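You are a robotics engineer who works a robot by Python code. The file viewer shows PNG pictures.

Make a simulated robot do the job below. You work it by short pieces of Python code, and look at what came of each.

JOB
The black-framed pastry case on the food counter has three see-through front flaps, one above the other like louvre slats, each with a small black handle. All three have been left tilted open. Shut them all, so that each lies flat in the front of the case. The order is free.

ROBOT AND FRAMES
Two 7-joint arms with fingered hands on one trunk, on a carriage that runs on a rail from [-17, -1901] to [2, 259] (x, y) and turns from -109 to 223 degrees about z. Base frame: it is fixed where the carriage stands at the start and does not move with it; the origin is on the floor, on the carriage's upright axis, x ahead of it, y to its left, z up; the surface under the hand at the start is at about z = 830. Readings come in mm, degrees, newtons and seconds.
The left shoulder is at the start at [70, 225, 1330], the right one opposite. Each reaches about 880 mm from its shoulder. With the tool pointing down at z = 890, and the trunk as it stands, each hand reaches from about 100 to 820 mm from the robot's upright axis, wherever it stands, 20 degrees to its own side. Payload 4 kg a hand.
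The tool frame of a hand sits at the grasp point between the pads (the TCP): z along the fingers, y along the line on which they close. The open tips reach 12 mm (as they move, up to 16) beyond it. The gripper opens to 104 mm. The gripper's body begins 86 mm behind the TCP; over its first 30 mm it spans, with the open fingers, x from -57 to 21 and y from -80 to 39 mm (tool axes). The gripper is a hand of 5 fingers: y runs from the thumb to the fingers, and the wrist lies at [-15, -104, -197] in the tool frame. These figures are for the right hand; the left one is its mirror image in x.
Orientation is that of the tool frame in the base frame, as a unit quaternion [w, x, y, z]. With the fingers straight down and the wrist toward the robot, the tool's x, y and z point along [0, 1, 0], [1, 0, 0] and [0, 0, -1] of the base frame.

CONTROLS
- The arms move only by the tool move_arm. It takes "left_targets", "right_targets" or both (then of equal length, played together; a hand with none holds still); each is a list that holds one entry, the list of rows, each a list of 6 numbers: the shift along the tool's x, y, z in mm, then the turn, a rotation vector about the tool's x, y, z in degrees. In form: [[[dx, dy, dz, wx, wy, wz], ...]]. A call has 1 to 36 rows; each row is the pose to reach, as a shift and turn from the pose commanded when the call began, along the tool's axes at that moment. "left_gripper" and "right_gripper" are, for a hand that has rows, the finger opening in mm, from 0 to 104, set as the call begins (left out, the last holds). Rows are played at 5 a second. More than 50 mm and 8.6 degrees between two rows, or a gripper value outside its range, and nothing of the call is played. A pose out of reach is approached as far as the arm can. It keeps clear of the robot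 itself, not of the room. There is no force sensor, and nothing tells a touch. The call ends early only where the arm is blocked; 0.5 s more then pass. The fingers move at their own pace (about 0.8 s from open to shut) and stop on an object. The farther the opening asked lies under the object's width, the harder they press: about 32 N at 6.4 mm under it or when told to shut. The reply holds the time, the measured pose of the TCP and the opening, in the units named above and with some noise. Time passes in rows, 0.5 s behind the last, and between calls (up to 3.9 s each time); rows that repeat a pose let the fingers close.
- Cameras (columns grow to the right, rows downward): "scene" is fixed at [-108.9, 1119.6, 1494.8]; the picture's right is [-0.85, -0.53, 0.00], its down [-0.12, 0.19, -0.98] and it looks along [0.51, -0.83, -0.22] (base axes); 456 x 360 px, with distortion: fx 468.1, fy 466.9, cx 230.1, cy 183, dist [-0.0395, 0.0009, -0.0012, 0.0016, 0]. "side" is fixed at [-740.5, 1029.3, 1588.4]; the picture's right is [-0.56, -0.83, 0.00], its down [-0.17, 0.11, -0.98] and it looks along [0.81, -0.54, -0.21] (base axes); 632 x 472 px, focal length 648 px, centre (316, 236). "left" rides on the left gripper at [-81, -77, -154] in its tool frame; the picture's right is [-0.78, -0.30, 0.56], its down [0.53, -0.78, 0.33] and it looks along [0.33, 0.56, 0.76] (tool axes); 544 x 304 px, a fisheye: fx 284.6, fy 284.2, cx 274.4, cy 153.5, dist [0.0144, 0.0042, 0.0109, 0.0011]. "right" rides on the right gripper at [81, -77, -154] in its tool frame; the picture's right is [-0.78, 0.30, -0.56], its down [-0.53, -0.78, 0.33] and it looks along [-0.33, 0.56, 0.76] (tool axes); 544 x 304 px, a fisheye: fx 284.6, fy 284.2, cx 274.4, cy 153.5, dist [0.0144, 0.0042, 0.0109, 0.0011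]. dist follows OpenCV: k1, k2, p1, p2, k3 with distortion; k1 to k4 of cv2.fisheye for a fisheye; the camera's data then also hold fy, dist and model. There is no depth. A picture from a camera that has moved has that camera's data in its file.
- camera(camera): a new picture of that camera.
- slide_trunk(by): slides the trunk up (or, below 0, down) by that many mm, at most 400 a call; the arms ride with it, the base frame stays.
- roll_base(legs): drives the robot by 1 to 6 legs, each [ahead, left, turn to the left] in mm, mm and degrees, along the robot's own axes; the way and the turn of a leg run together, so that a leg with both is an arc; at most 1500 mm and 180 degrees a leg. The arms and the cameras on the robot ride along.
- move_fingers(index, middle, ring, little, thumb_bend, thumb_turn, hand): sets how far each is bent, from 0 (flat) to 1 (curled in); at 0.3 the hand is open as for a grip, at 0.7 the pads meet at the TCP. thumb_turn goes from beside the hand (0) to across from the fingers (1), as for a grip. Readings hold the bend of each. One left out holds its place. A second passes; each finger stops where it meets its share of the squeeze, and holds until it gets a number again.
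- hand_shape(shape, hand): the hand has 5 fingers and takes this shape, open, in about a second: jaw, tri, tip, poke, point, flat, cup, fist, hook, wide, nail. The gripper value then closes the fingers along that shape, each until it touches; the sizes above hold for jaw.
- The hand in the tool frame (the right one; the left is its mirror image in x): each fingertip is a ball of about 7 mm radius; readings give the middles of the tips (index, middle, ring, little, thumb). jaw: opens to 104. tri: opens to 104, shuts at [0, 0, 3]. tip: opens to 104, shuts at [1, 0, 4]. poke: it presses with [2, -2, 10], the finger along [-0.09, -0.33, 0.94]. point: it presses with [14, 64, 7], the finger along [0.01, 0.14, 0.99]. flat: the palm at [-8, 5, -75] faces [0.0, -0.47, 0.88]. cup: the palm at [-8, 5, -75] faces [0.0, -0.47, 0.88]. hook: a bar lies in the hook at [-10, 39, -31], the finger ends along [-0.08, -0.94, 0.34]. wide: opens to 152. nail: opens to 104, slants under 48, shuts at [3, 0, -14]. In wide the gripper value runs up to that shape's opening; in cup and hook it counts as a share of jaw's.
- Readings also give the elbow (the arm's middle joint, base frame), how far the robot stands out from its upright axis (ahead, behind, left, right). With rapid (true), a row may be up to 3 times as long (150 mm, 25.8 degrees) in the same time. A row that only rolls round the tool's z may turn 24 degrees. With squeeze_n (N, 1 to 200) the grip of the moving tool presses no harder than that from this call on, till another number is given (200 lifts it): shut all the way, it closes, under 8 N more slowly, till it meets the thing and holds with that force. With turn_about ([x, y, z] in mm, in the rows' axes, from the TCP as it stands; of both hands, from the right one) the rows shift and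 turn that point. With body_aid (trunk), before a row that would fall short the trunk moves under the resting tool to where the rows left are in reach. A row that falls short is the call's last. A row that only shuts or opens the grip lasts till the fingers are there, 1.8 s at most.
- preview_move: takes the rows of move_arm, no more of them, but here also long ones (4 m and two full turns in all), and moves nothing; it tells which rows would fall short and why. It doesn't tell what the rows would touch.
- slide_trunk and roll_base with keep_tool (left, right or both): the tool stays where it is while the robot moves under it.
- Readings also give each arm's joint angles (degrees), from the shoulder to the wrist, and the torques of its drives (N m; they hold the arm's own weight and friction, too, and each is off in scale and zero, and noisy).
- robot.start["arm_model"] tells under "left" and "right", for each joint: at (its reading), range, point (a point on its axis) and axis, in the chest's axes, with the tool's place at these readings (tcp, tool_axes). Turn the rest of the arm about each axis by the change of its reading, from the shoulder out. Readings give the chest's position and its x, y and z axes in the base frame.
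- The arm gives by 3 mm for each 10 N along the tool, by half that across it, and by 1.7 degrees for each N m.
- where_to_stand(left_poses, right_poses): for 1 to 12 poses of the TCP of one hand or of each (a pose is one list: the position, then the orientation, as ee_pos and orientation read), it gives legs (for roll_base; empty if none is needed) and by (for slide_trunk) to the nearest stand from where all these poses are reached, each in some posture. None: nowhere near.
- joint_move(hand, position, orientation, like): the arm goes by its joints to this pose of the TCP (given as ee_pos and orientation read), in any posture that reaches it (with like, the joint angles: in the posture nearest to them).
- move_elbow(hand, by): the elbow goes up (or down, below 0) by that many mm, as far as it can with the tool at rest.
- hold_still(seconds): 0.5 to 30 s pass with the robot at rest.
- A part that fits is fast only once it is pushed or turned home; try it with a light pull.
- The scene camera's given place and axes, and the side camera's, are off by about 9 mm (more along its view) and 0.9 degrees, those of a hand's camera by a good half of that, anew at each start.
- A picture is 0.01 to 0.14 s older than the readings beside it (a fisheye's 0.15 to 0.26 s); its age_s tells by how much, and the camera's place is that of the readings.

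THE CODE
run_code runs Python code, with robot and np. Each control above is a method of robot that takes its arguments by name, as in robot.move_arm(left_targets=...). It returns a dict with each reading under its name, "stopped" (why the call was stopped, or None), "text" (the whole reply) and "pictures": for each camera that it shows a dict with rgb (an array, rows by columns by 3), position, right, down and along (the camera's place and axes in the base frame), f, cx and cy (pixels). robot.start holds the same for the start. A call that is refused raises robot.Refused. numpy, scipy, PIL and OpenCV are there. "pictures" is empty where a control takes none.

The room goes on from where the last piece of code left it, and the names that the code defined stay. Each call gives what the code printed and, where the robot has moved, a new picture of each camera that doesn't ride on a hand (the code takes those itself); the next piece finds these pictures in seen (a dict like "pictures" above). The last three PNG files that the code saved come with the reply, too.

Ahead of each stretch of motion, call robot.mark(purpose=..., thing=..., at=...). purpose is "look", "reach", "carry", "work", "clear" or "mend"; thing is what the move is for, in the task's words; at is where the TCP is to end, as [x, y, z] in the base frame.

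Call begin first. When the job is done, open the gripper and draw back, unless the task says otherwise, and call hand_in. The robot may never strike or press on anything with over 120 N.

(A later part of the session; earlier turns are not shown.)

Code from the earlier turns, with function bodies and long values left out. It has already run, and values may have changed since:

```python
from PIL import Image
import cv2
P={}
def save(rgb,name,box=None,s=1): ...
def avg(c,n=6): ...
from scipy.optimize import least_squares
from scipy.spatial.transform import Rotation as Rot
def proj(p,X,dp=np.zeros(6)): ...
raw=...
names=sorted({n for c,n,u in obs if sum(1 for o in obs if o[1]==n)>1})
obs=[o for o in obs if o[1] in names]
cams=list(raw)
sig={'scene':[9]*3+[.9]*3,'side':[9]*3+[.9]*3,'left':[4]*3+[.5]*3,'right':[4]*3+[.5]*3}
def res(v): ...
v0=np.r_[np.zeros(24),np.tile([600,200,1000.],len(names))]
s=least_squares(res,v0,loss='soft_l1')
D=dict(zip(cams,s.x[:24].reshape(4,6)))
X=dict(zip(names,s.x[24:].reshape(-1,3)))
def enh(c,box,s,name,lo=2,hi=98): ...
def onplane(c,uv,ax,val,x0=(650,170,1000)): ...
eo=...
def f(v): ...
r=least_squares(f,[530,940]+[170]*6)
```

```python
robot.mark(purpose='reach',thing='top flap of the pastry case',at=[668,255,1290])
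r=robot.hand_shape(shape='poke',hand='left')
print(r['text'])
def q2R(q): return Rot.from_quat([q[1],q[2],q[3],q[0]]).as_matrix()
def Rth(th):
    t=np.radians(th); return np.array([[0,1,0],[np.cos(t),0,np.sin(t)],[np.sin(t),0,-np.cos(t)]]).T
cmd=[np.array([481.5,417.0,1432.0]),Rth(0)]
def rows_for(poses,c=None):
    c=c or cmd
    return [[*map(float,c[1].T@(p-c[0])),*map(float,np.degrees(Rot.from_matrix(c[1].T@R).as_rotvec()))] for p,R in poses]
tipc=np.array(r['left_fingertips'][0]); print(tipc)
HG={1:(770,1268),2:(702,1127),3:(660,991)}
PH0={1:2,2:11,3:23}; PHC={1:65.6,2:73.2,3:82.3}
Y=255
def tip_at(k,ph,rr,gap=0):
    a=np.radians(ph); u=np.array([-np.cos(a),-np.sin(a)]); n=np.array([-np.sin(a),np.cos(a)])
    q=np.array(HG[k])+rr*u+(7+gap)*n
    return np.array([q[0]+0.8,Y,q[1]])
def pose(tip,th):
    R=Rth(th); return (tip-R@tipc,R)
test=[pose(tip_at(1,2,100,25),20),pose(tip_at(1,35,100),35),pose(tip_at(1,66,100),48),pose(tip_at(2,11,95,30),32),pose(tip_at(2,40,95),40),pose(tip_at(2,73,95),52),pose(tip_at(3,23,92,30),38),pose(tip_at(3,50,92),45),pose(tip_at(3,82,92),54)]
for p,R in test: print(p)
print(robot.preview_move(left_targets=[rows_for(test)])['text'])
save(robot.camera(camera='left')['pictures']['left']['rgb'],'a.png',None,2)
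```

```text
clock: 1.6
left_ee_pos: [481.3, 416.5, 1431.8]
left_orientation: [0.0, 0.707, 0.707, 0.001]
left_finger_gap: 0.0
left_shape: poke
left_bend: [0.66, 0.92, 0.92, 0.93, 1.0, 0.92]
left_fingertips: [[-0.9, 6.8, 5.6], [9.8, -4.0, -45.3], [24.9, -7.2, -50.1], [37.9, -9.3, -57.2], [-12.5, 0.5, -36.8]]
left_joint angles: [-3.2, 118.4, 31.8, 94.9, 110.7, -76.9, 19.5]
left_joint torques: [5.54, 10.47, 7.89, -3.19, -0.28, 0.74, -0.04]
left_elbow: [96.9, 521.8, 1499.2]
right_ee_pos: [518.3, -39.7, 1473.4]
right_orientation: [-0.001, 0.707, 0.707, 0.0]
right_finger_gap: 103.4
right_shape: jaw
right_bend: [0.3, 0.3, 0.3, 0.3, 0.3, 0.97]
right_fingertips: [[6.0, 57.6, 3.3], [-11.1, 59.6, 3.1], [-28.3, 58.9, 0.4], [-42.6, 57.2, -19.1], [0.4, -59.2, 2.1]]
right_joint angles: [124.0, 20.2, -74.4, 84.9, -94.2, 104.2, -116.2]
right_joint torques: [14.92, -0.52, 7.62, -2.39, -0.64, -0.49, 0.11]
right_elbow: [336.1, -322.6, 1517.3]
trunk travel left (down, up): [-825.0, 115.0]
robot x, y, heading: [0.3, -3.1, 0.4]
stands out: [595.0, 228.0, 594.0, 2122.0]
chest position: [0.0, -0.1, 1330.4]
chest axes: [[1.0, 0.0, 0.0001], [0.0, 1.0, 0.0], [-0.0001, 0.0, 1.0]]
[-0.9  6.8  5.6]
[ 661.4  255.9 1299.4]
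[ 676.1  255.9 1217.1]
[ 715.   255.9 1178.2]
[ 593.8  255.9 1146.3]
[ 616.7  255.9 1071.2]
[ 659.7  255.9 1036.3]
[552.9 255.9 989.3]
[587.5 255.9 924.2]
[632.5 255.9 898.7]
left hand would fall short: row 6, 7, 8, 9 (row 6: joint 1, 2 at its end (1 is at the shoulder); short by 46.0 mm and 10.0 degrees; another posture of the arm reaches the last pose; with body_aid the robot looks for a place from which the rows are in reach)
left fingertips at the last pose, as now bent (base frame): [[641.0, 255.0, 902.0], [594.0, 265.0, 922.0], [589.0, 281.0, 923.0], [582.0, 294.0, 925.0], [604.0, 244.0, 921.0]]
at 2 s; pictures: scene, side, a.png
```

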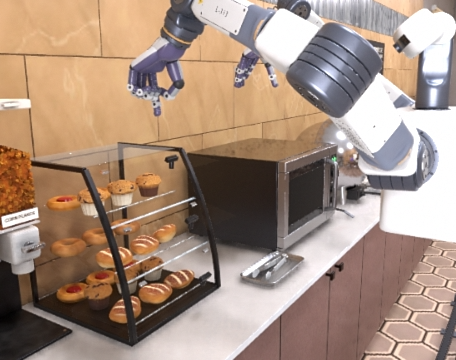

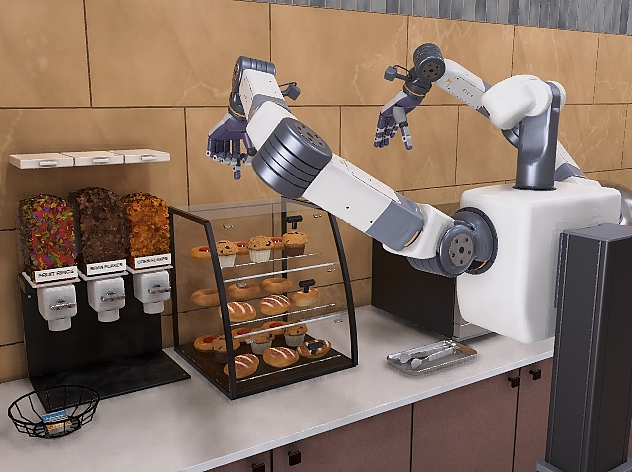

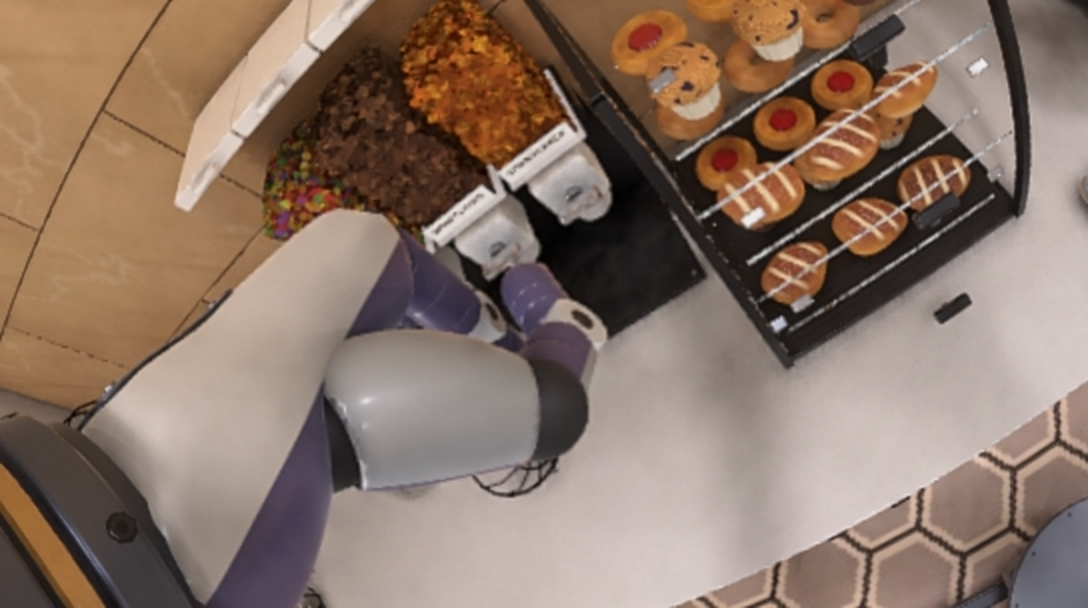

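```python
AM=robot.start['arm_model']['left']
def fk(q,chest=np.array([0,0,1330.4])):
    R=np.eye(3); t=np.zeros(3); pts=[]
    for i in range(7):
        a=np.array(AM['axis'][i]); a=a/np.linalg.norm(a); p=np.array(AM['point'][i])
        pts.append(R@p+t+chest)
        Ri=Rot.from_rotvec(a*np.radians(q[i]-AM['at'][i])).as_matrix()
        t=R@(p-Ri@p)+t; R=R@Ri
    return R@np.array(AM['tcp'])+t+chest, R@np.array(AM['tool_axes']).T, np.array(pts)
rng=np.array(AM['range'])
def ik(p,R,q0,w=0.02,chest=np.array([0,0,1330.4])):
    def f(q):
        a,b,_=fk(q,chest); return np.r_[a-p,3*np.degrees(Rot.from_matrix(R.T@b).as_rotvec()),w*(q-q0)]
    s=least_squares(f,np.clip(q0,rng[:,0]+1,rng[:,1]-1),bounds=(rng[:,0],rng[:,1])); return s.x,np.linalg.norm(s.fun[:6])
q=np.array(AM['at'])
for p,R in test:
    q,e=ik(p,R,q); print(q,round(e,1),fk(q)[2][3],fk(q)[2][5])
print()
rs=np.random.default_rng(0)
for j in (0,8):
  for i in range(8):
    q,e=ik(*test[j],rs.uniform(rng[:,0],rng[:,1])*0.6)
    if e<1: print(j,q,fk(q)[2][3])
for n in range(1,7):
    print(n,robot.preview_move(left_targets=[rows_for(test[:n])]))
```

```text
[-41.8 133.6  45.  102.5  66.3 -42.6  69.3] 0.0 [ 243.8  461.4 1503.3] [ 495.9  270.8 1449.1]
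[-63.4 125.9  53.9 110.3  18.  -47.1  98.3] 0.0 [ 265.1  491.  1414.9] [ 477.5  270.8 1318.7]
[-66.  136.6  38.3 103.1 -12.2 -53.9 132.6] 0.0 [ 309.7  449.7 1420. ] [ 498.6  270.8 1232.5]
[-51.8 130.1  27.4 124.8   3.3 -54.2 123. ] 0.0 [ 258.6  479.2 1456.2] [ 400.7  270.8 1258.2]
[-66.  143.2  19.7 115.8 -15.5 -67.8 147.1] 0.0 [ 329.9  423.4 1425.6] [ 410.   270.8 1155.2]
[-66.  147.   14.6 107.8 -22.4 -62.7 157.3] 48.4 [ 340.8  406.  1429.9] [ 441.7  297.5 1145.5]
[-66.  147.    8.5 120.8 -19.4 -66.6 156.4] 36.1 [ 339.9  407.7 1429. ] [ 363.2  292.2 1130.8]
[-66.  147.    7.8 113.3 -22.7 -54.  160. ] 97.3 [ 339.8  407.9 1428.9] [ 398.9  314.8 1127.8]
[-66.  147.    8.6 108.2 -25.  -49.9 161.5] 140.1 [ 340.   407.7 1429. ] [ 425.8  324.7 1131.4]

0 [ 99.   54.9 -81.4 102.5  55.1 -66.7  52.9] [ 278.6  491.7 1366.4]
0 [ 64.8 -23.   30.9 102.5 -23.8 -96.7 -33.4] [ 364.   101.6 1210.7]
0 [ 64.8 -23.   30.9 102.5 -23.8 -96.7 -33.4] [ 364.   101.6 1210.7]
0 [ 62.8 -19.6  26.9 102.5 -20.3 -98.2 -29.6] [ 365.5  119.2 1198.3]
0 [ 64.8 -23.   30.9 102.5 -23.8 -96.7 -33.4] [ 364.   101.6 1210.7]
0 [  80.3   50.4  -55.9  102.5 -131.9   76.7 -135.5] [ 298.   476.5 1302.7]
0 [ 102.1   55.1  -85.5  102.5 -124.    65.1 -125.9] [ 275.8  492.4 1376.1]
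8 [   6.9  -15.5   29.1   80.9   95.1  -27.5 -114.4] [ 127.2  143.2 1004.8]
8 [ 17.7  38.1 -52.2  80.9 -80.5 -41.1 128.1] [ 165.9  422.1 1069.8]
8 [ 22.5  40.5 -60.7  80.9 -76.2 -45.7 129.5] [ 182.   432.6 1084.7]
8 [  4.   -9.2  19.9  80.9 -73.6  20.2  62.3] [112.1 177.2 995.9]
8 [ 14.1  35.6 -45.4  80.9  95.6  37.1 -52.6] [ 153.   411.1 1057.5]
1 {'stopped': None, 'text': 'every row is in reach\nleft fingertips at the last pose, as now bent (base frame): [[670.0, 256.0, 1297.0], [643.0, 266.0, 1341.0], [638.0, 282.0, 1344.0], [634.0, 295.0, 1350.0], [650.0, 245.0, 1335.0]]', 'every row is in reach': '', 'left fingertips at the last pose, as now bent (base frame)': [[670.0, 256.0, 1297.0], [643.0, 266.0, 1341.0], [638.0, 282.0, 1344.0], [634.0, 295.0, 1350.0], [650.0, 245.0, 1335.0]], 'pictures': {}}
2 {'stopped': None, 'text': 'every row is in reach\nleft fingertips at the last pose, as now bent (base frame): [[685.0, 256.0, 1217.0], [647.0, 266.0, 1252.0], [642.0, 282.0, 1254.0], [636.0, 295.0, 1259.0], [656.0, 245.0, 1248.0]]', 'every row is in reach': '', 'left fingertips at the last pose, as now bent (base frame)': [[685.0, 256.0, 1217.0], [647.0, 266.0, 1252.0], [642.0, 282.0, 1254.0], [636.0, 295.0, 1259.0], [656.0, 245.0, 1248.0]], 'pictures': {}}
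3 {'stopped': None, 'text': 'every row is in reach\nleft fingertips at the last pose, as now bent (base frame): [[724.0, 256.0, 1180.0], [679.0, 266.0, 1206.0], [674.0, 282.0, 1207.0], [667.0, 295.0, 1210.0], [689.0, 245.0, 1204.0]]', 'every row is in reach': '', 'left fingertips at the last pose, as now bent (base frame)': [[724.0, 256.0, 1180.0], [679.0, 266.0, 1206.0], [674.0, 282.0, 1207.0], [667.0, 295.0, 1210.0], [689.0, 245.0, 1204.0]], 'pictures': {}}
4 {'stopped': None, 'text': 'every row is in reach\nleft fingertips at the last pose, as now bent (base frame): [[603.0, 255.0, 1146.0], [567.0, 265.0, 1183.0], [562.0, 281.0, 1185.0], [556.0, 294.0, 1190.0], [576.0, 244.0, 1178.0]]', 'every row is in reach': '', 'left fingertips at the last pose, as now bent (base frame)': [[603.0, 255.0, 1146.0], [567.0, 265.0, 1183.0], [562.0, 281.0, 1185.0], [556.0, 294.0, 1190.0], [576.0, 244.0, 1178.0]], 'pictures': {}}
5 {'stopped': None, 'text': 'every row is in reach\nleft fingertips at the last pose, as now bent (base frame): [[626.0, 255.0, 1072.0], [585.0, 265.0, 1103.0], [580.0, 281.0, 1105.0], [574.0, 294.0, 1109.0], [594.0, 244.0, 1100.0]]', 'every row is in reach': '', 'left fingertips at the last pose, as now bent (base frame)': [[626.0, 255.0, 1072.0], [585.0, 265.0, 1103.0], [580.0, 281.0, 1105.0], [574.0, 294.0, 1109.0], [594.0, 244.0, 1100.0]], 'pictures': {}}
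6 {'stopped': None, 'text': 'left hand would fall short: row 6 (row 6: joint 1, 2 at its end (1 is at the shoulder); short by 46.0 mm and 10.0 degrees; another posture of the arm reaches the last pose; with body_aid the robot looks for a place from which the rows are in reach)\nleft fingertips at the last pose, as now bent (base frame): [[669.0, 255.0, 1039.0], [622.0, 265.0, 1061.0], [617.0, 281.0, 1062.0], [610.0, 294.0, 1065.0], [632.0, 244.0, 1060.0]]', 'left hand would fall short': 'row 6 (row 6: joint 1, 2 at its end (1 is at the shoulder); short by 46.0 mm and 10.0 degrees; another posture of the arm reaches the last pose; with body_aid the robot looks for a place from which the rows are in reach)', 'left fingertips at the last pose, as now bent (base frame)': [[669.0, 255.0, 1039.0], [622.0, 265.0, 1061.0], [617.0, 281.0, 1062.0], [610.0, 294.0, 1065.0], [632.0, 244.0, 1060.0]], 'pictures': {}}
at 2 s; pictures: scene, side
```

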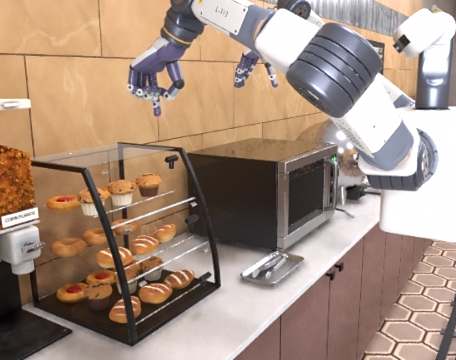

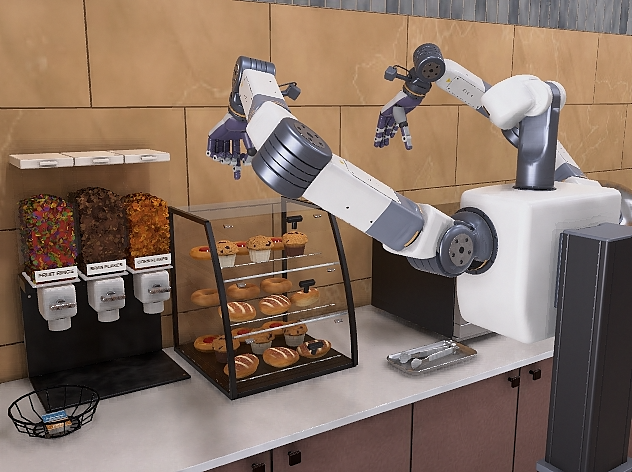

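```python
r=robot.camera(camera='left'); print(r.get('left_fingertips'),r.get('left_bend'))
q0=np.array(AM['at'])
for g in ([99,55,-81,102,55,-67,53],[80,50,-56,102,48,-77,45],[90,53,-70,102,50,-70,50]):
  for gap in (45,):
    p,R=pose(tip_at(1,2,100,gap),20)
    q1,e=ik(p,R,np.array(g,float)); print('goal',q1,e)
    for s_ in np.linspace(0,1,9):
        a,b,pts=fk(q0+(q1-q0)*s_); print('  ',a,b[:,2].round(2).tolist(),pts[3])
    q=q1
    for p,R in test:
        q,e=ik(p,R,q); print('    ',q,round(e,1),fk(q)[2][3])
```

```text
None None
goal [100.7  54.2 -80.3 101.3  57.1 -68.4  51.2] 0.0009044039861045998
   [ 481.5  417.5 1432.5] [0.0, -0.0, -1.0] [  96.6  519.  1500.2]
   [ 469.9  485.5 1403.3] [0.06, -0.08, -1.0] [  67.7  541.6 1456. ]
   [ 470.9  522.4 1359.5] [0.1, -0.16, -0.98] [  59.7  556.8 1406.3]
   [ 489.9  526.4 1313.8] [0.12, -0.22, -0.97] [  73.   564.3 1359.8]
   [ 524.3  500.2 1278.6] [0.14, -0.26, -0.95] [ 104.6  563.7 1324.2]
   [ 566.4  450.6 1262. ] [0.15, -0.26, -0.95] [ 149.   555.3 1305.7]
   [ 607.   386.9 1265.6] [0.18, -0.22, -0.96] [ 198.4  539.6 1307.9]
   [ 639.4  318.8 1286.5] [0.24, -0.13, -0.96] [ 244.9  517.2 1331.4]
   [ 660.7  255.9 1319.4] [0.34, -0.0, -0.94] [ 280.6  489.1 1373.6]
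     [ 98.8  54.9 -81.1 102.5  55.  -66.8  52.8] 0.0 [ 278.8  491.7 1365.8]
     [ 81.8  59.  -81.7 110.3  20.9 -54.2  73. ] 0.0 [ 260.3  506.4 1305.6]
     [ 68.8  55.  -79.  103.1  -9.8 -47.2  90.4] 0.0 [ 268.1  492.3 1257.5]
     [ 70.9  67.  -82.2 124.8  10.7 -58.6  81.3] 0.0 [ 213.8  530.1 1283.4]
     [ 58.   62.1 -84.3 115.8 -17.3 -54.2  97.6] 0.0 [ 221.   516.1 1238.4]
     [ 51.6  54.2 -84.9 100.8 -43.  -53.4 115.5] 0.0 [ 239.6  489.  1198. ]
     [ 47.9  63.1 -89.7 117.4 -31.9 -58.6 107.8] 0.0 [ 197.5  519.1 1215.3]
     [ 42.8  53.3 -91.4  99.1 -49.5 -58.3 122.7] 0.0 [ 218.4  485.8 1169.4]
     [ 42.1  44.  -92.6  80.9 -62.6 -60.6 136.4] 0.0 [ 242.6  446.8 1138.1]
goal [ 82.6  49.5 -55.2 101.3  49.5 -78.7  43.3] 0.0008141892905351022
   [ 481.5  417.5 1432.5] [0.0, -0.0, -1.0] [  96.6  519.  1500.2]
   [ 470.6  483.2 1403.6] [0.05, -0.06, -1.0] [  72.6  542.4 1453.7]
   [ 470.5  521.3 1361.5] [0.08, -0.11, -0.99] [  67.   557.8 1402.5]
   [ 486.2  530.  1317. ] [0.1, -0.16, -0.98] [  80.2  564.6 1353.2]
   [ 516.9  510.9 1280.7] [0.11, -0.2, -0.97] [ 110.3  562.7 1312.3]
   [ 557.3  468.2 1260.9] [0.13, -0.2, -0.97] [ 153.6  552.  1285.1]
   [ 599.6  407.4 1261.6] [0.17, -0.16, -0.97] [ 204.3  533.  1275.2]
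   [ 636.1  334.7 1282.4] [0.24, -0.09, -0.97] [ 256.1  506.4 1284.2]
   [ 660.7  255.9 1319.4] [0.34, -0.0, -0.94] [ 302.6  473.  1311.4]
     [ 80.2  50.4 -55.8 102.5  48.  -76.8  44.5] 0.0 [ 298.1  476.3 1302.5]
     [ 62.1  54.9 -56.6 110.3  20.7 -58.5  59.4] 0.0 [ 259.9  493.6 1242.4]
     [ 49.9  49.9 -53.2 103.1  -7.  -45.3  72.1] 0.0 [ 254.6  474.6 1190.5]
     [ 48.1  63.2 -55.3 124.8  11.9 -60.7  69. ] 0.0 [ 202.6  521.  1226.5]
     [ 35.3  57.9 -56.2 115.8 -15.1 -50.6  82.2] 0.0 [ 191.4  504.3 1178.1]
     [ 29.8  49.1 -54.9 100.8 -44.9 -42.8 100.8] 0.0 [ 196.5  471.4 1132.3]
     [ 23.1  59.8 -59.6 117.4 -31.4 -51.8  94.4] 0.0 [ 152.3  510.  1163.2]
     [ 21.   50.  -61.4  99.1 -54.3 -46.7 111.3] 0.0 [ 161.9  474.3 1117.4]
     [ 25.2  41.5 -65.3  80.9 -74.1 -48.1 130.4] 0.0 [ 190.8  436.9 1092.7]
goal [ 92.3  52.8 -69.  101.3  54.  -72.9  48. ] 0.0013033247153174546
   [ 481.5  417.5 1432.5] [0.0, -0.0, -1.0] [  96.6  519.  1500.2]
   [ 470.2  484.2 1403.7] [0.05, -0.07, -1.0] [  69.9  541.8 1455.4]
   [ 470.6  521.7 1361.1] [0.09, -0.14, -0.99] [  62.8  557.  1405.7]
   [ 487.8  528.2 1316.2] [0.11, -0.19, -0.97] [  75.6  564.4 1358.3]
   [ 520.3  505.8 1280.5] [0.13, -0.23, -0.96] [ 106.2  563.5 1320.5]
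   [ 561.6  459.8 1262.3] [0.14, -0.23, -0.96] [ 149.6  554.5 1298.1]
   [ 603.1  397.6 1264.4] [0.18, -0.19, -0.97] [ 199.5  537.9 1294.6]
   [ 637.6  327.1 1285.1] [0.24, -0.11, -0.96] [ 248.7  514.3 1311.3]
   [ 660.7  255.9 1319.4] [0.34, -0.0, -0.94] [ 289.9  484.5 1346.5]
     [ 90.3  53.6 -69.7 102.5  52.2 -71.2  49.4] 0.0 [ 286.9  487.4 1338.3]
     [ 73.   57.9 -70.7 110.3  20.9 -56.   67.3] 0.0 [ 259.9  503.  1279.2]
     [ 60.4  53.5 -67.8 103.1  -8.7 -46.4  83. ] 0.0 [ 262.2  487.4 1229.6]
     [ 61.   66.  -70.6 124.8  11.2 -59.4  76.4] 0.0 [ 209.1  527.9 1260.6]
     [ 48.3  61.1 -72.5 115.8 -16.6 -52.7  91.6] 0.0 [ 208.9  513.5 1214.4]
     [ 42.4  53.1 -72.6 100.8 -44.1 -49.4 110.1] 0.0 [ 222.4  485.3 1172.4]
     [ 37.7  62.5 -77.4 117.4 -31.9 -56.  102.8] 0.0 [ 179.8  517.7 1195.2]
     [ 33.9  52.9 -79.4  99.1 -51.6 -53.9 118.4] 0.0 [ 196.   484.4 1149.2]
     [ 35.1  43.7 -81.4  80.9 -67.2 -55.7 133.7] 0.0 [ 221.3  445.7 1119.8]
at 2 s; pictures: none, as the robot has not moved
```

```python
def go(poses,**kw):
    global cmd
    r=robot.move_arm(left_targets=[rows_for(poses)],**kw)
    cmd=[poses[-1][0].copy(),poses[-1][1].copy()]
    print('stopped',r['stopped'],'t',r['clock'],'cmd',cmd[0],'pos',r['left_ee_pos'],'q',r['left_orientation'])
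    print(' tip',r['left_fingertips'][0],'bend',r['left_bend'],'joints',r['left_joint angles'],'tq',r['left_joint torques'],'chest',r['chest position'])
    print(' tip world',np.array(r['left_ee_pos'])+q2R(r['left_orientation'])@np.array(r['left_fingertips'][0]))
    return r
def bez(pts,n,s_of):
    pts=np.array(pts,float); t=np.linspace(0,1,400)[:,None]
    B=(1-t)**3*pts[0]+3*(1-t)**2*t*pts[1]+3*(1-t)*t**2*pts[2]+t**3*pts[3]
    L=np.r_[0,np.cumsum(np.linalg.norm(np.diff(B,axis=0),axis=1))]; L/=L[-1]
    return [np.array([np.interp(s,L,B[:,i]) for i in range(3)]) for s in s_of]
def prof(w): w=np.array(w,float); return np.cumsum(w)/w.sum()
t0=cmd[0]+cmd[1]@tipc; t1=tip_at(1,2,100,6)
ss=prof([12,26,36,40,40,38,34,28,22,16,12])
poses=[pose(p,20*min(1,s*1.1)) for p,s in zip(bez([t0,t0+[70,-65,-15],t1+[0,0,90],t1],0,ss),ss)]
arc=[pose(tip_at(1,ph,100),20+25*(ph-2)/63) for ph in [3,8,14,20,26,32,38,44,49,53,55]]
pv=robot.preview_move(left_targets=[rows_for(poses+arc+[pose(tip_at(1,69,100),46)])]); print(pv['text'])
assert 'every row' in pv['text']
robot.mark(purpose='work',thing='top flap of the pastry case',at=[float(v) for v in arc[-1][0]])
r=go(poses+arc)
Q={c:avg(c,3) for c in P}
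save(np.vstack([Q['left']['rgb'],Q['right']['rgb']]),'a.png',None,2)
save(Q['scene']['rgb'],'b.png',(10,120,250,360),4.5)
save(Q['side']['rgb'],'c.png',(150,180,390,420),4.5)
```

```text
every row is in reach
left fingertips at the last pose, as now bent (base frame): [[729.0, 256.0, 1178.0], [685.0, 266.0, 1205.0], [679.0, 282.0, 1206.0], [673.0, 295.0, 1209.0], [694.0, 245.0, 1203.0]]
stopped None t 6.5 cmd [ 698.9  255.9 1189.9] pos [700.0, 256.5, 1189.1] q [0.247, 0.664, 0.661, 0.246]
 tip [-1.7, 1.9, 3.5] bend [0.7, 0.93, 0.95, 0.96, 1.0, 1.0] joints [-61.6, 133.6, 40.5, 106.3, 0.3, -47.9, 121.3] tq [11.53, 2.63, 8.11, -1.91, -0.74, -0.67, -0.12] chest [0.0, -0.4, 1330.9]
 tip world [ 703.7  254.8 1187.7]
at 6 s; pictures: scene, side, a.png, b.png, c.png
```

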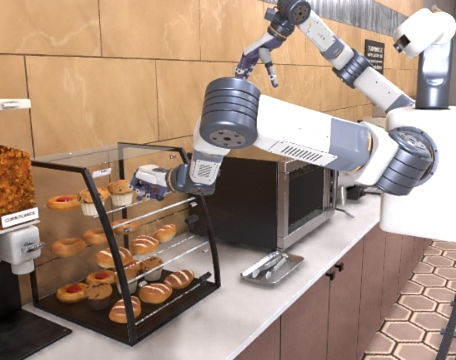

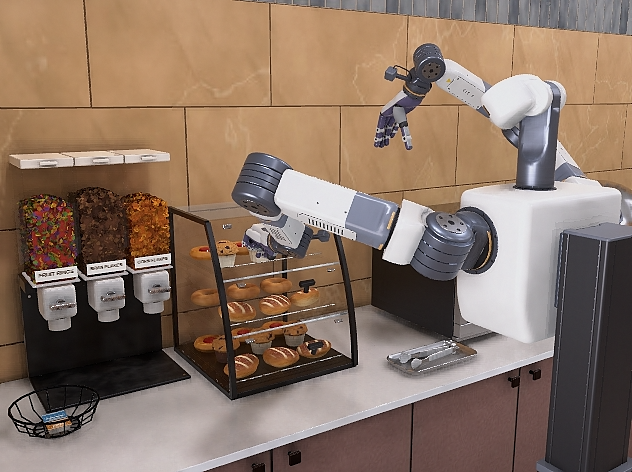

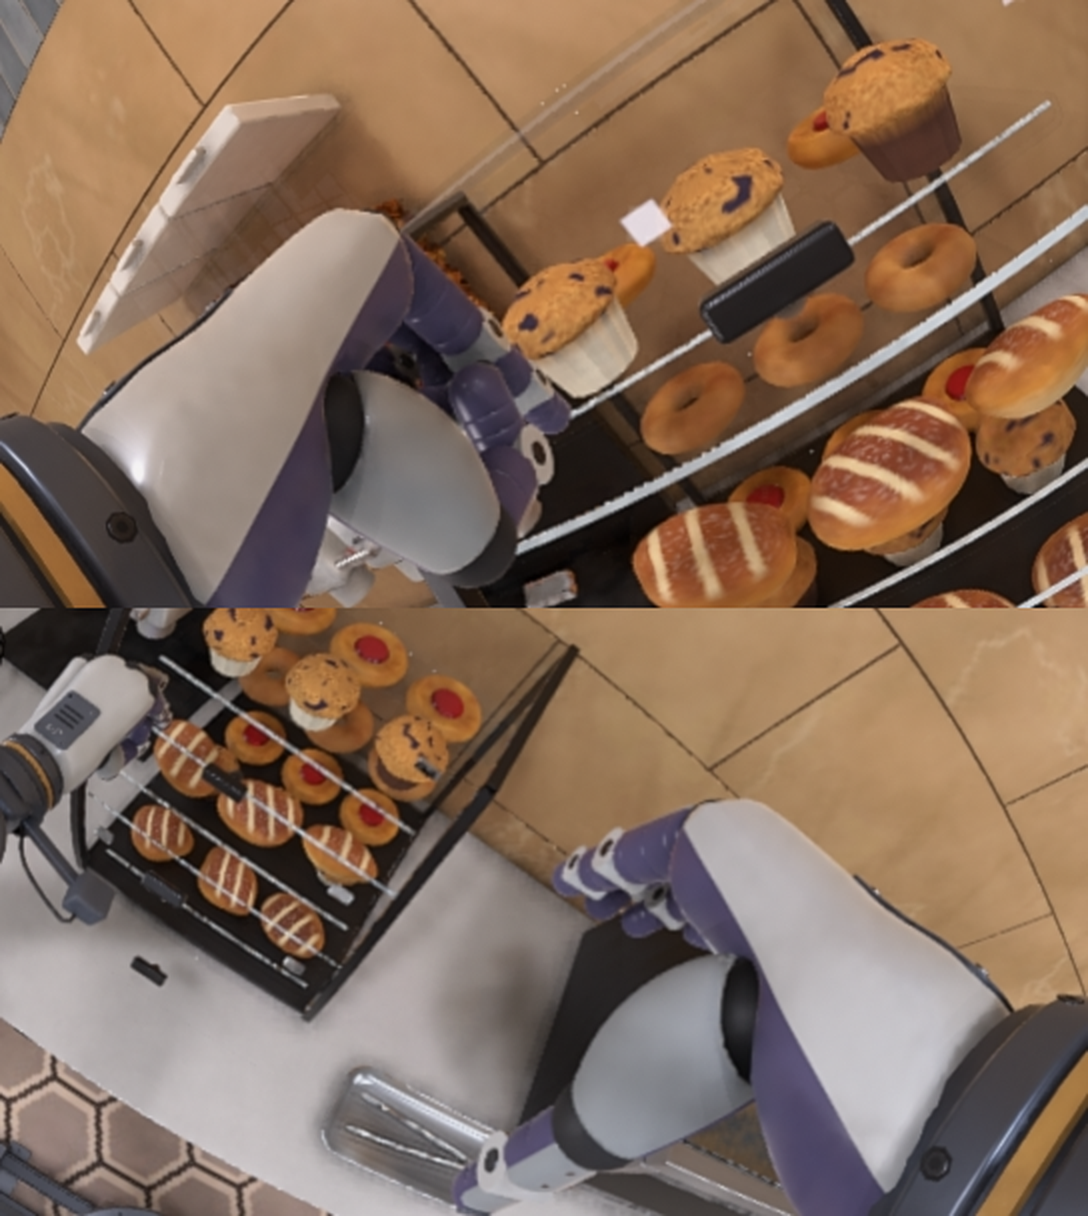

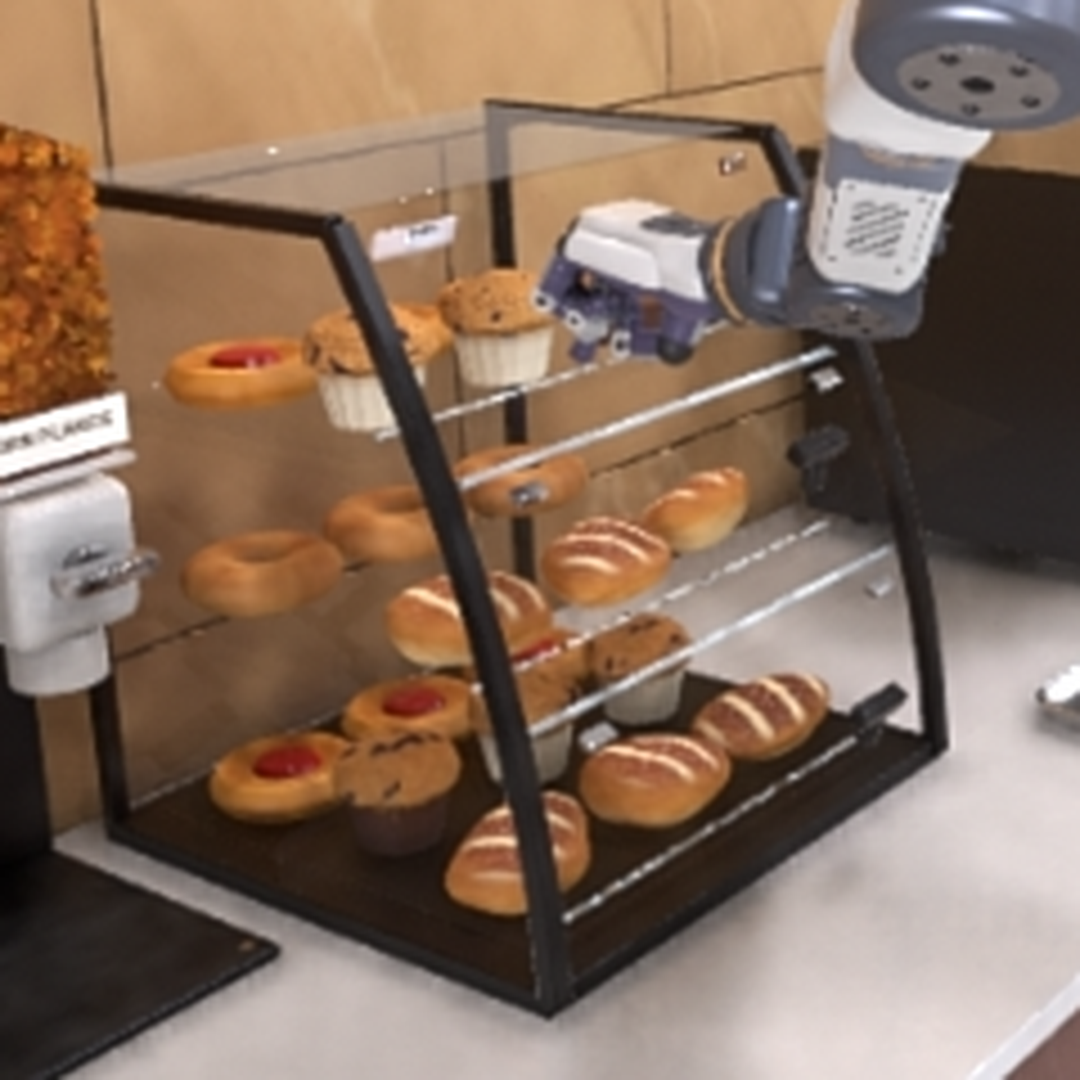

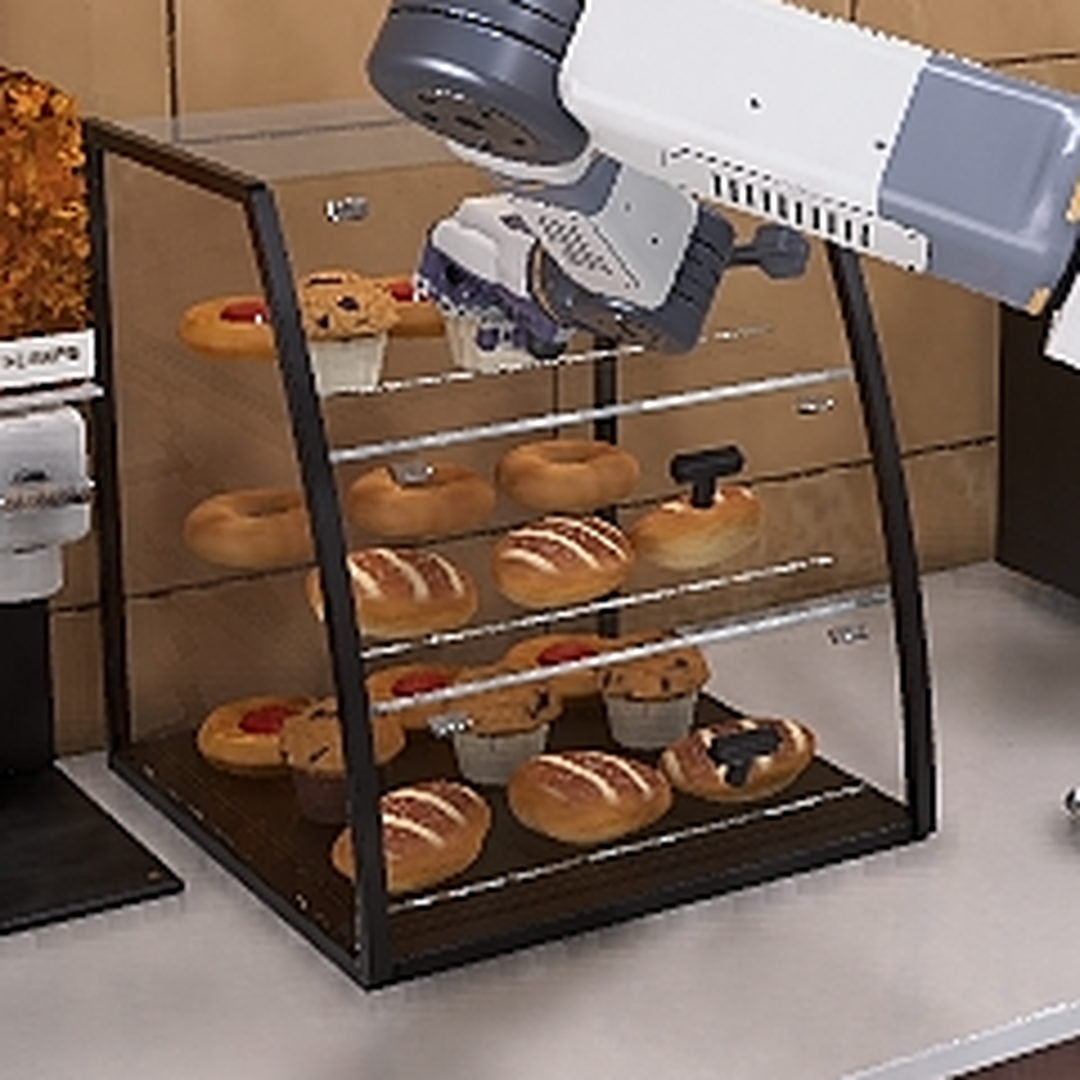

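```python
def tri(ob,x0=(680,172,1150)):
    f=lambda X: np.concatenate([proj(p,X,D[c])[0]-np.array(u) for c,p,u in ob])
    s=least_squares(f,np.array(x0,float)); return s.x,s.fun
h,e=tri([('left',Q['left'],(388.5,140.5)),('right',Q['right'],(111.5,86.5))]); print(h,e)
for hg in [(762,1266),(765,1267),(770,1268)]:
    a=X['H1'][[0,2]]-hg; b=h[[0,2]]-hg
    print(hg,np.linalg.norm(a),np.linalg.norm(b),np.degrees(np.arctan2(-a[1],-a[0])),np.degrees(np.arctan2(-b[1],-b[0])))
def overlay(p,c,pts,name,s=3,box=None):
    im=cv2.resize(np.clip(p['rgb'],0,255).astype(np.uint8),None,fx=s,fy=s,interpolation=cv2.INTER_CUBIC)
    for n,Xp in pts.items():
        u=(proj(p,Xp,D[c])[0]+.5)*s
        if np.all(np.abs(u)<5000):
            cv2.circle(im,tuple(int(v) for v in u),3,(0,255,0),-1); cv2.putText(im,n,(int(u[0])+5,int(u[1])),0,0.5,(0,255,0),1)
    if box: im=im[box[1]*s:box[3]*s,box[0]*s:box[2]*s]
    Image.fromarray(im).save(name)
pts=dict(X); pts['h']=h; pts['b1m']=(X['b1L']+X['b1R'])/2; pts['b1q']=(3*X['b1L']+X['b1R'])/4;pts['b1r']=(X['b1L']+3*X['b1R'])/4
overlay(Q['left'],'left',pts,'a.png')
overlay(Q['right'],'right',pts,'b.png',5,(20,0,310,230))
```

```text
[ 682.6  169.4 1193.8] [-0.8  0.1  1.5  2. ]
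(762, 1266) 108.51319659257175 107.30373838030413 -11.705920931158264 42.29999138408007
(765, 1267) 111.2592450762464 110.20307127349648 -10.888180491012616 41.634799292535114
(770, 1268) 115.9963391072669 114.63333867303498 -9.93657097563791 40.34790691939412
at 6 s; pictures: a.png, b.png
```

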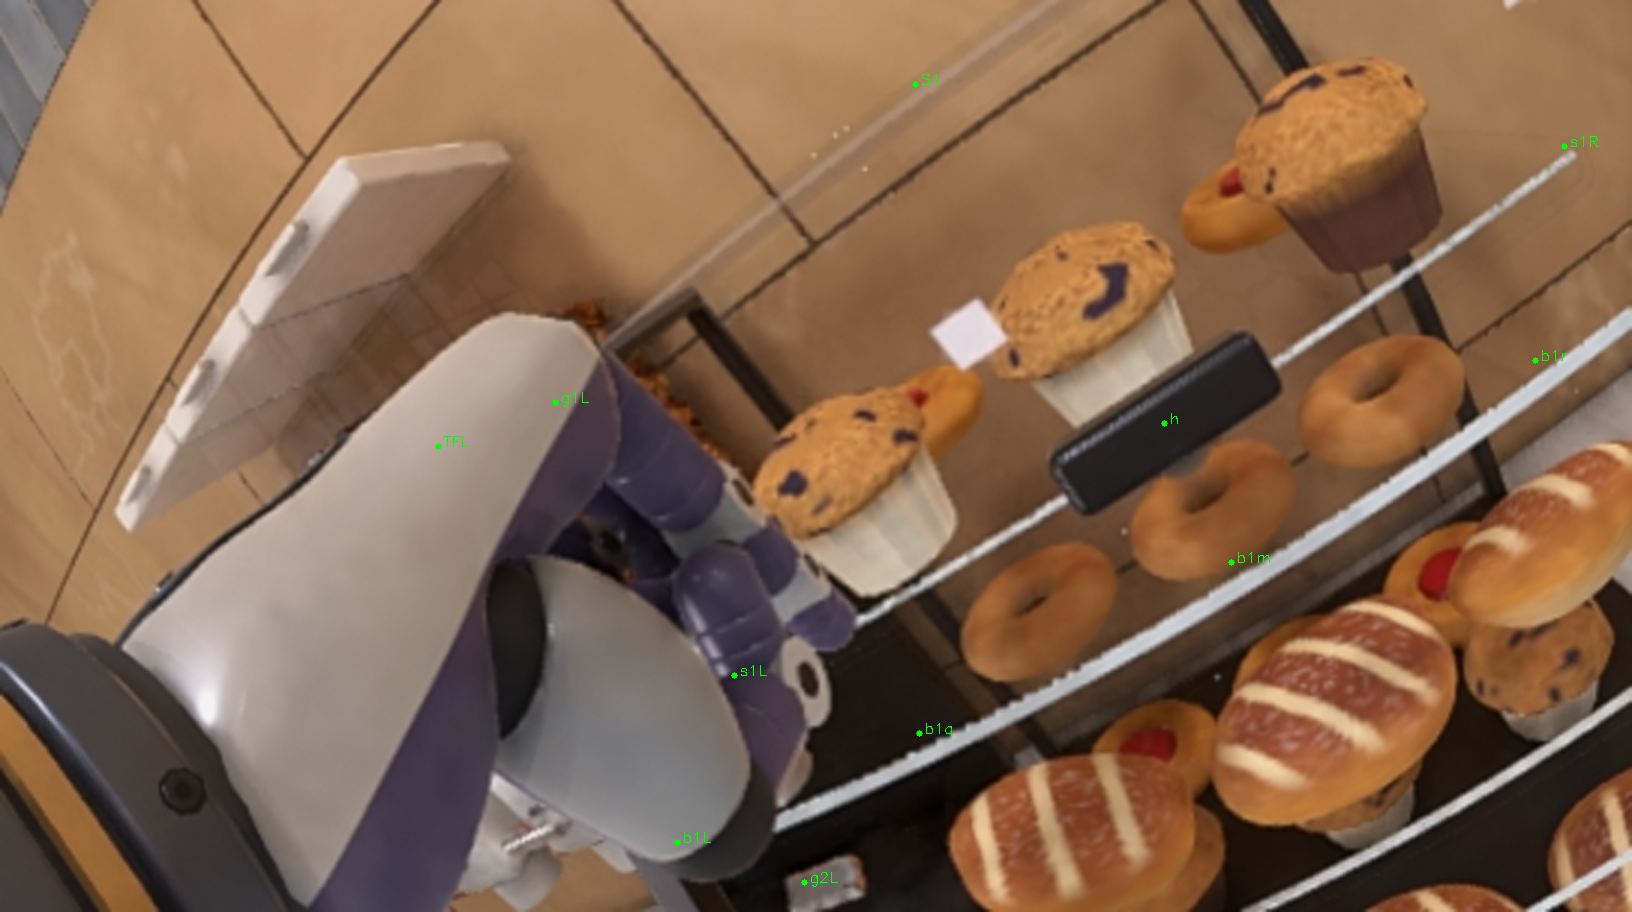

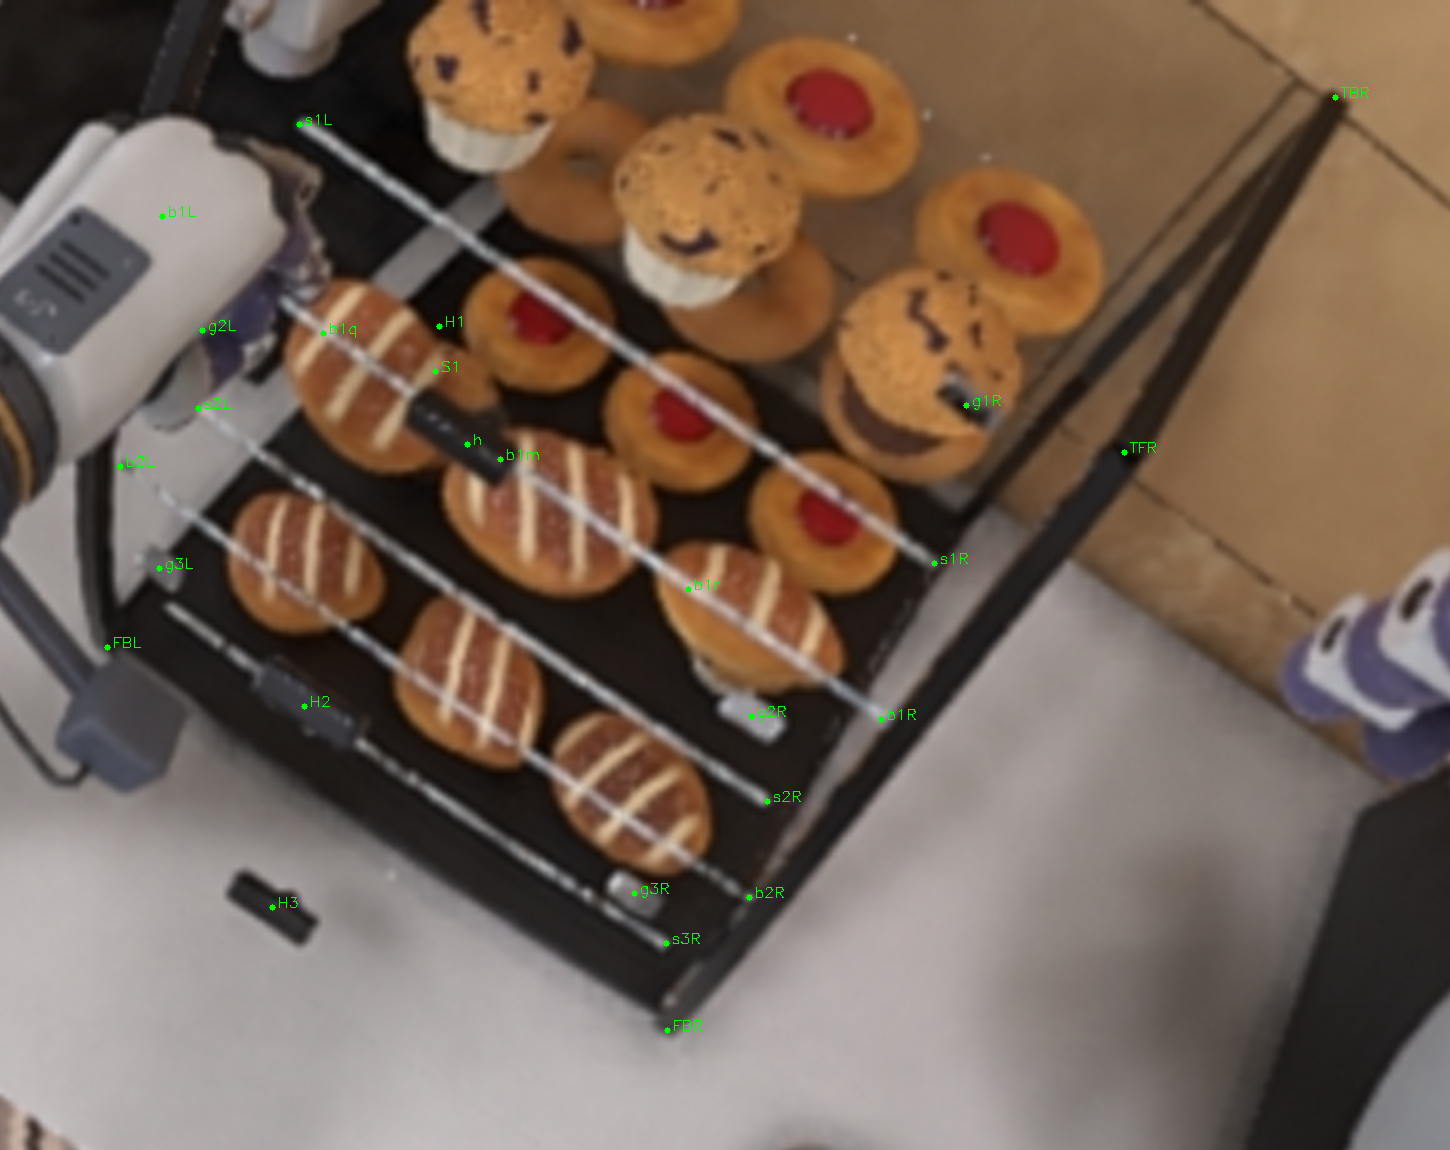

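```python
HG={1:(762,1266),2:(693,1125),3:(650.5,988.5)}
tipc=np.array([-1.7,1.9,3.5])
def ball(k,a,rr):
    a=np.radians(a); return np.array([HG[k][0]+0.8-rr*np.cos(a),Y,HG[k][1]-rr*np.sin(a)])
def force(r,r0):
    q=np.array(r['left_joint angles']); p=fk(q)[0]
    J=np.array([(fk(q+np.eye(7)[i]*0.01)[0]-p)/np.radians(0.01)/1000 for i in range(7)])
    dt=np.array(r['left_joint torques'])-np.array(r0['left_joint torques'])
    return np.linalg.lstsq(J,dt,rcond=None)[0],dt
def darkblob(p,box,thr=60):
    a=p['rgb'][box[1]:box[3],box[0]:box[2]]; m=((a.max(2)<thr)&(a.max(2)-a.min(2)<14)).astype(np.uint8)
    m=cv2.morphologyEx(m,cv2.MORPH_OPEN,np.ones((3,3)))
    n,l,st,ce=cv2.connectedComponentsWithStats(m); i=1+np.argmax(st[1:,4]); return ce[i]+box[:2],st[i]
print(darkblob(Q['left'],(340,100,440,180),75))
r0=r; Q0=Q
ps=[pose(ball(1,a,98),th) for a,th in [(56,42),(59,43),(61.5,44),(63,44)]]
robot.mark(purpose='work',thing='top flap of the pastry case',at=[float(v) for v in ps[-1][0]])
r=go(ps); print(force(r,r0))
Q={c:avg(c,3) for c in P}
save(Q['left']['rgb'],'a.png',None,3)
save(Q['right']['rgb'],'b.png',(20,0,310,230),5)
```

```text
(array([390.3, 141.5]), array([  13,   13,   73,   58, 1574], dtype=int32))
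stopped None t 7.7 cmd [ 714.5  256.7 1179.9] pos [715.2, 257.0, 1179.5] q [0.267, 0.656, 0.655, 0.266]
 tip [-3.2, -1.9, 2.3] bend [0.71, 0.93, 0.95, 0.96, 1.0, 1.0] joints [-64.1, 136.3, 38.7, 102.8, -6.7, -49.6, 128.8] tq [10.82, 2.33, 7.9, -1.82, -0.69, -0.94, -0.05] chest [-0.1, -0.5, 1330.3]
 tip world [ 715.4  253.8 1176.5]
(array([-0.2,  0.4, -0.7]), array([-0.7, -0.3, -0.2,  0.1,  0.1, -0.3,  0.1]))
at 8 s; pictures: scene, side, a.png, b.png
```

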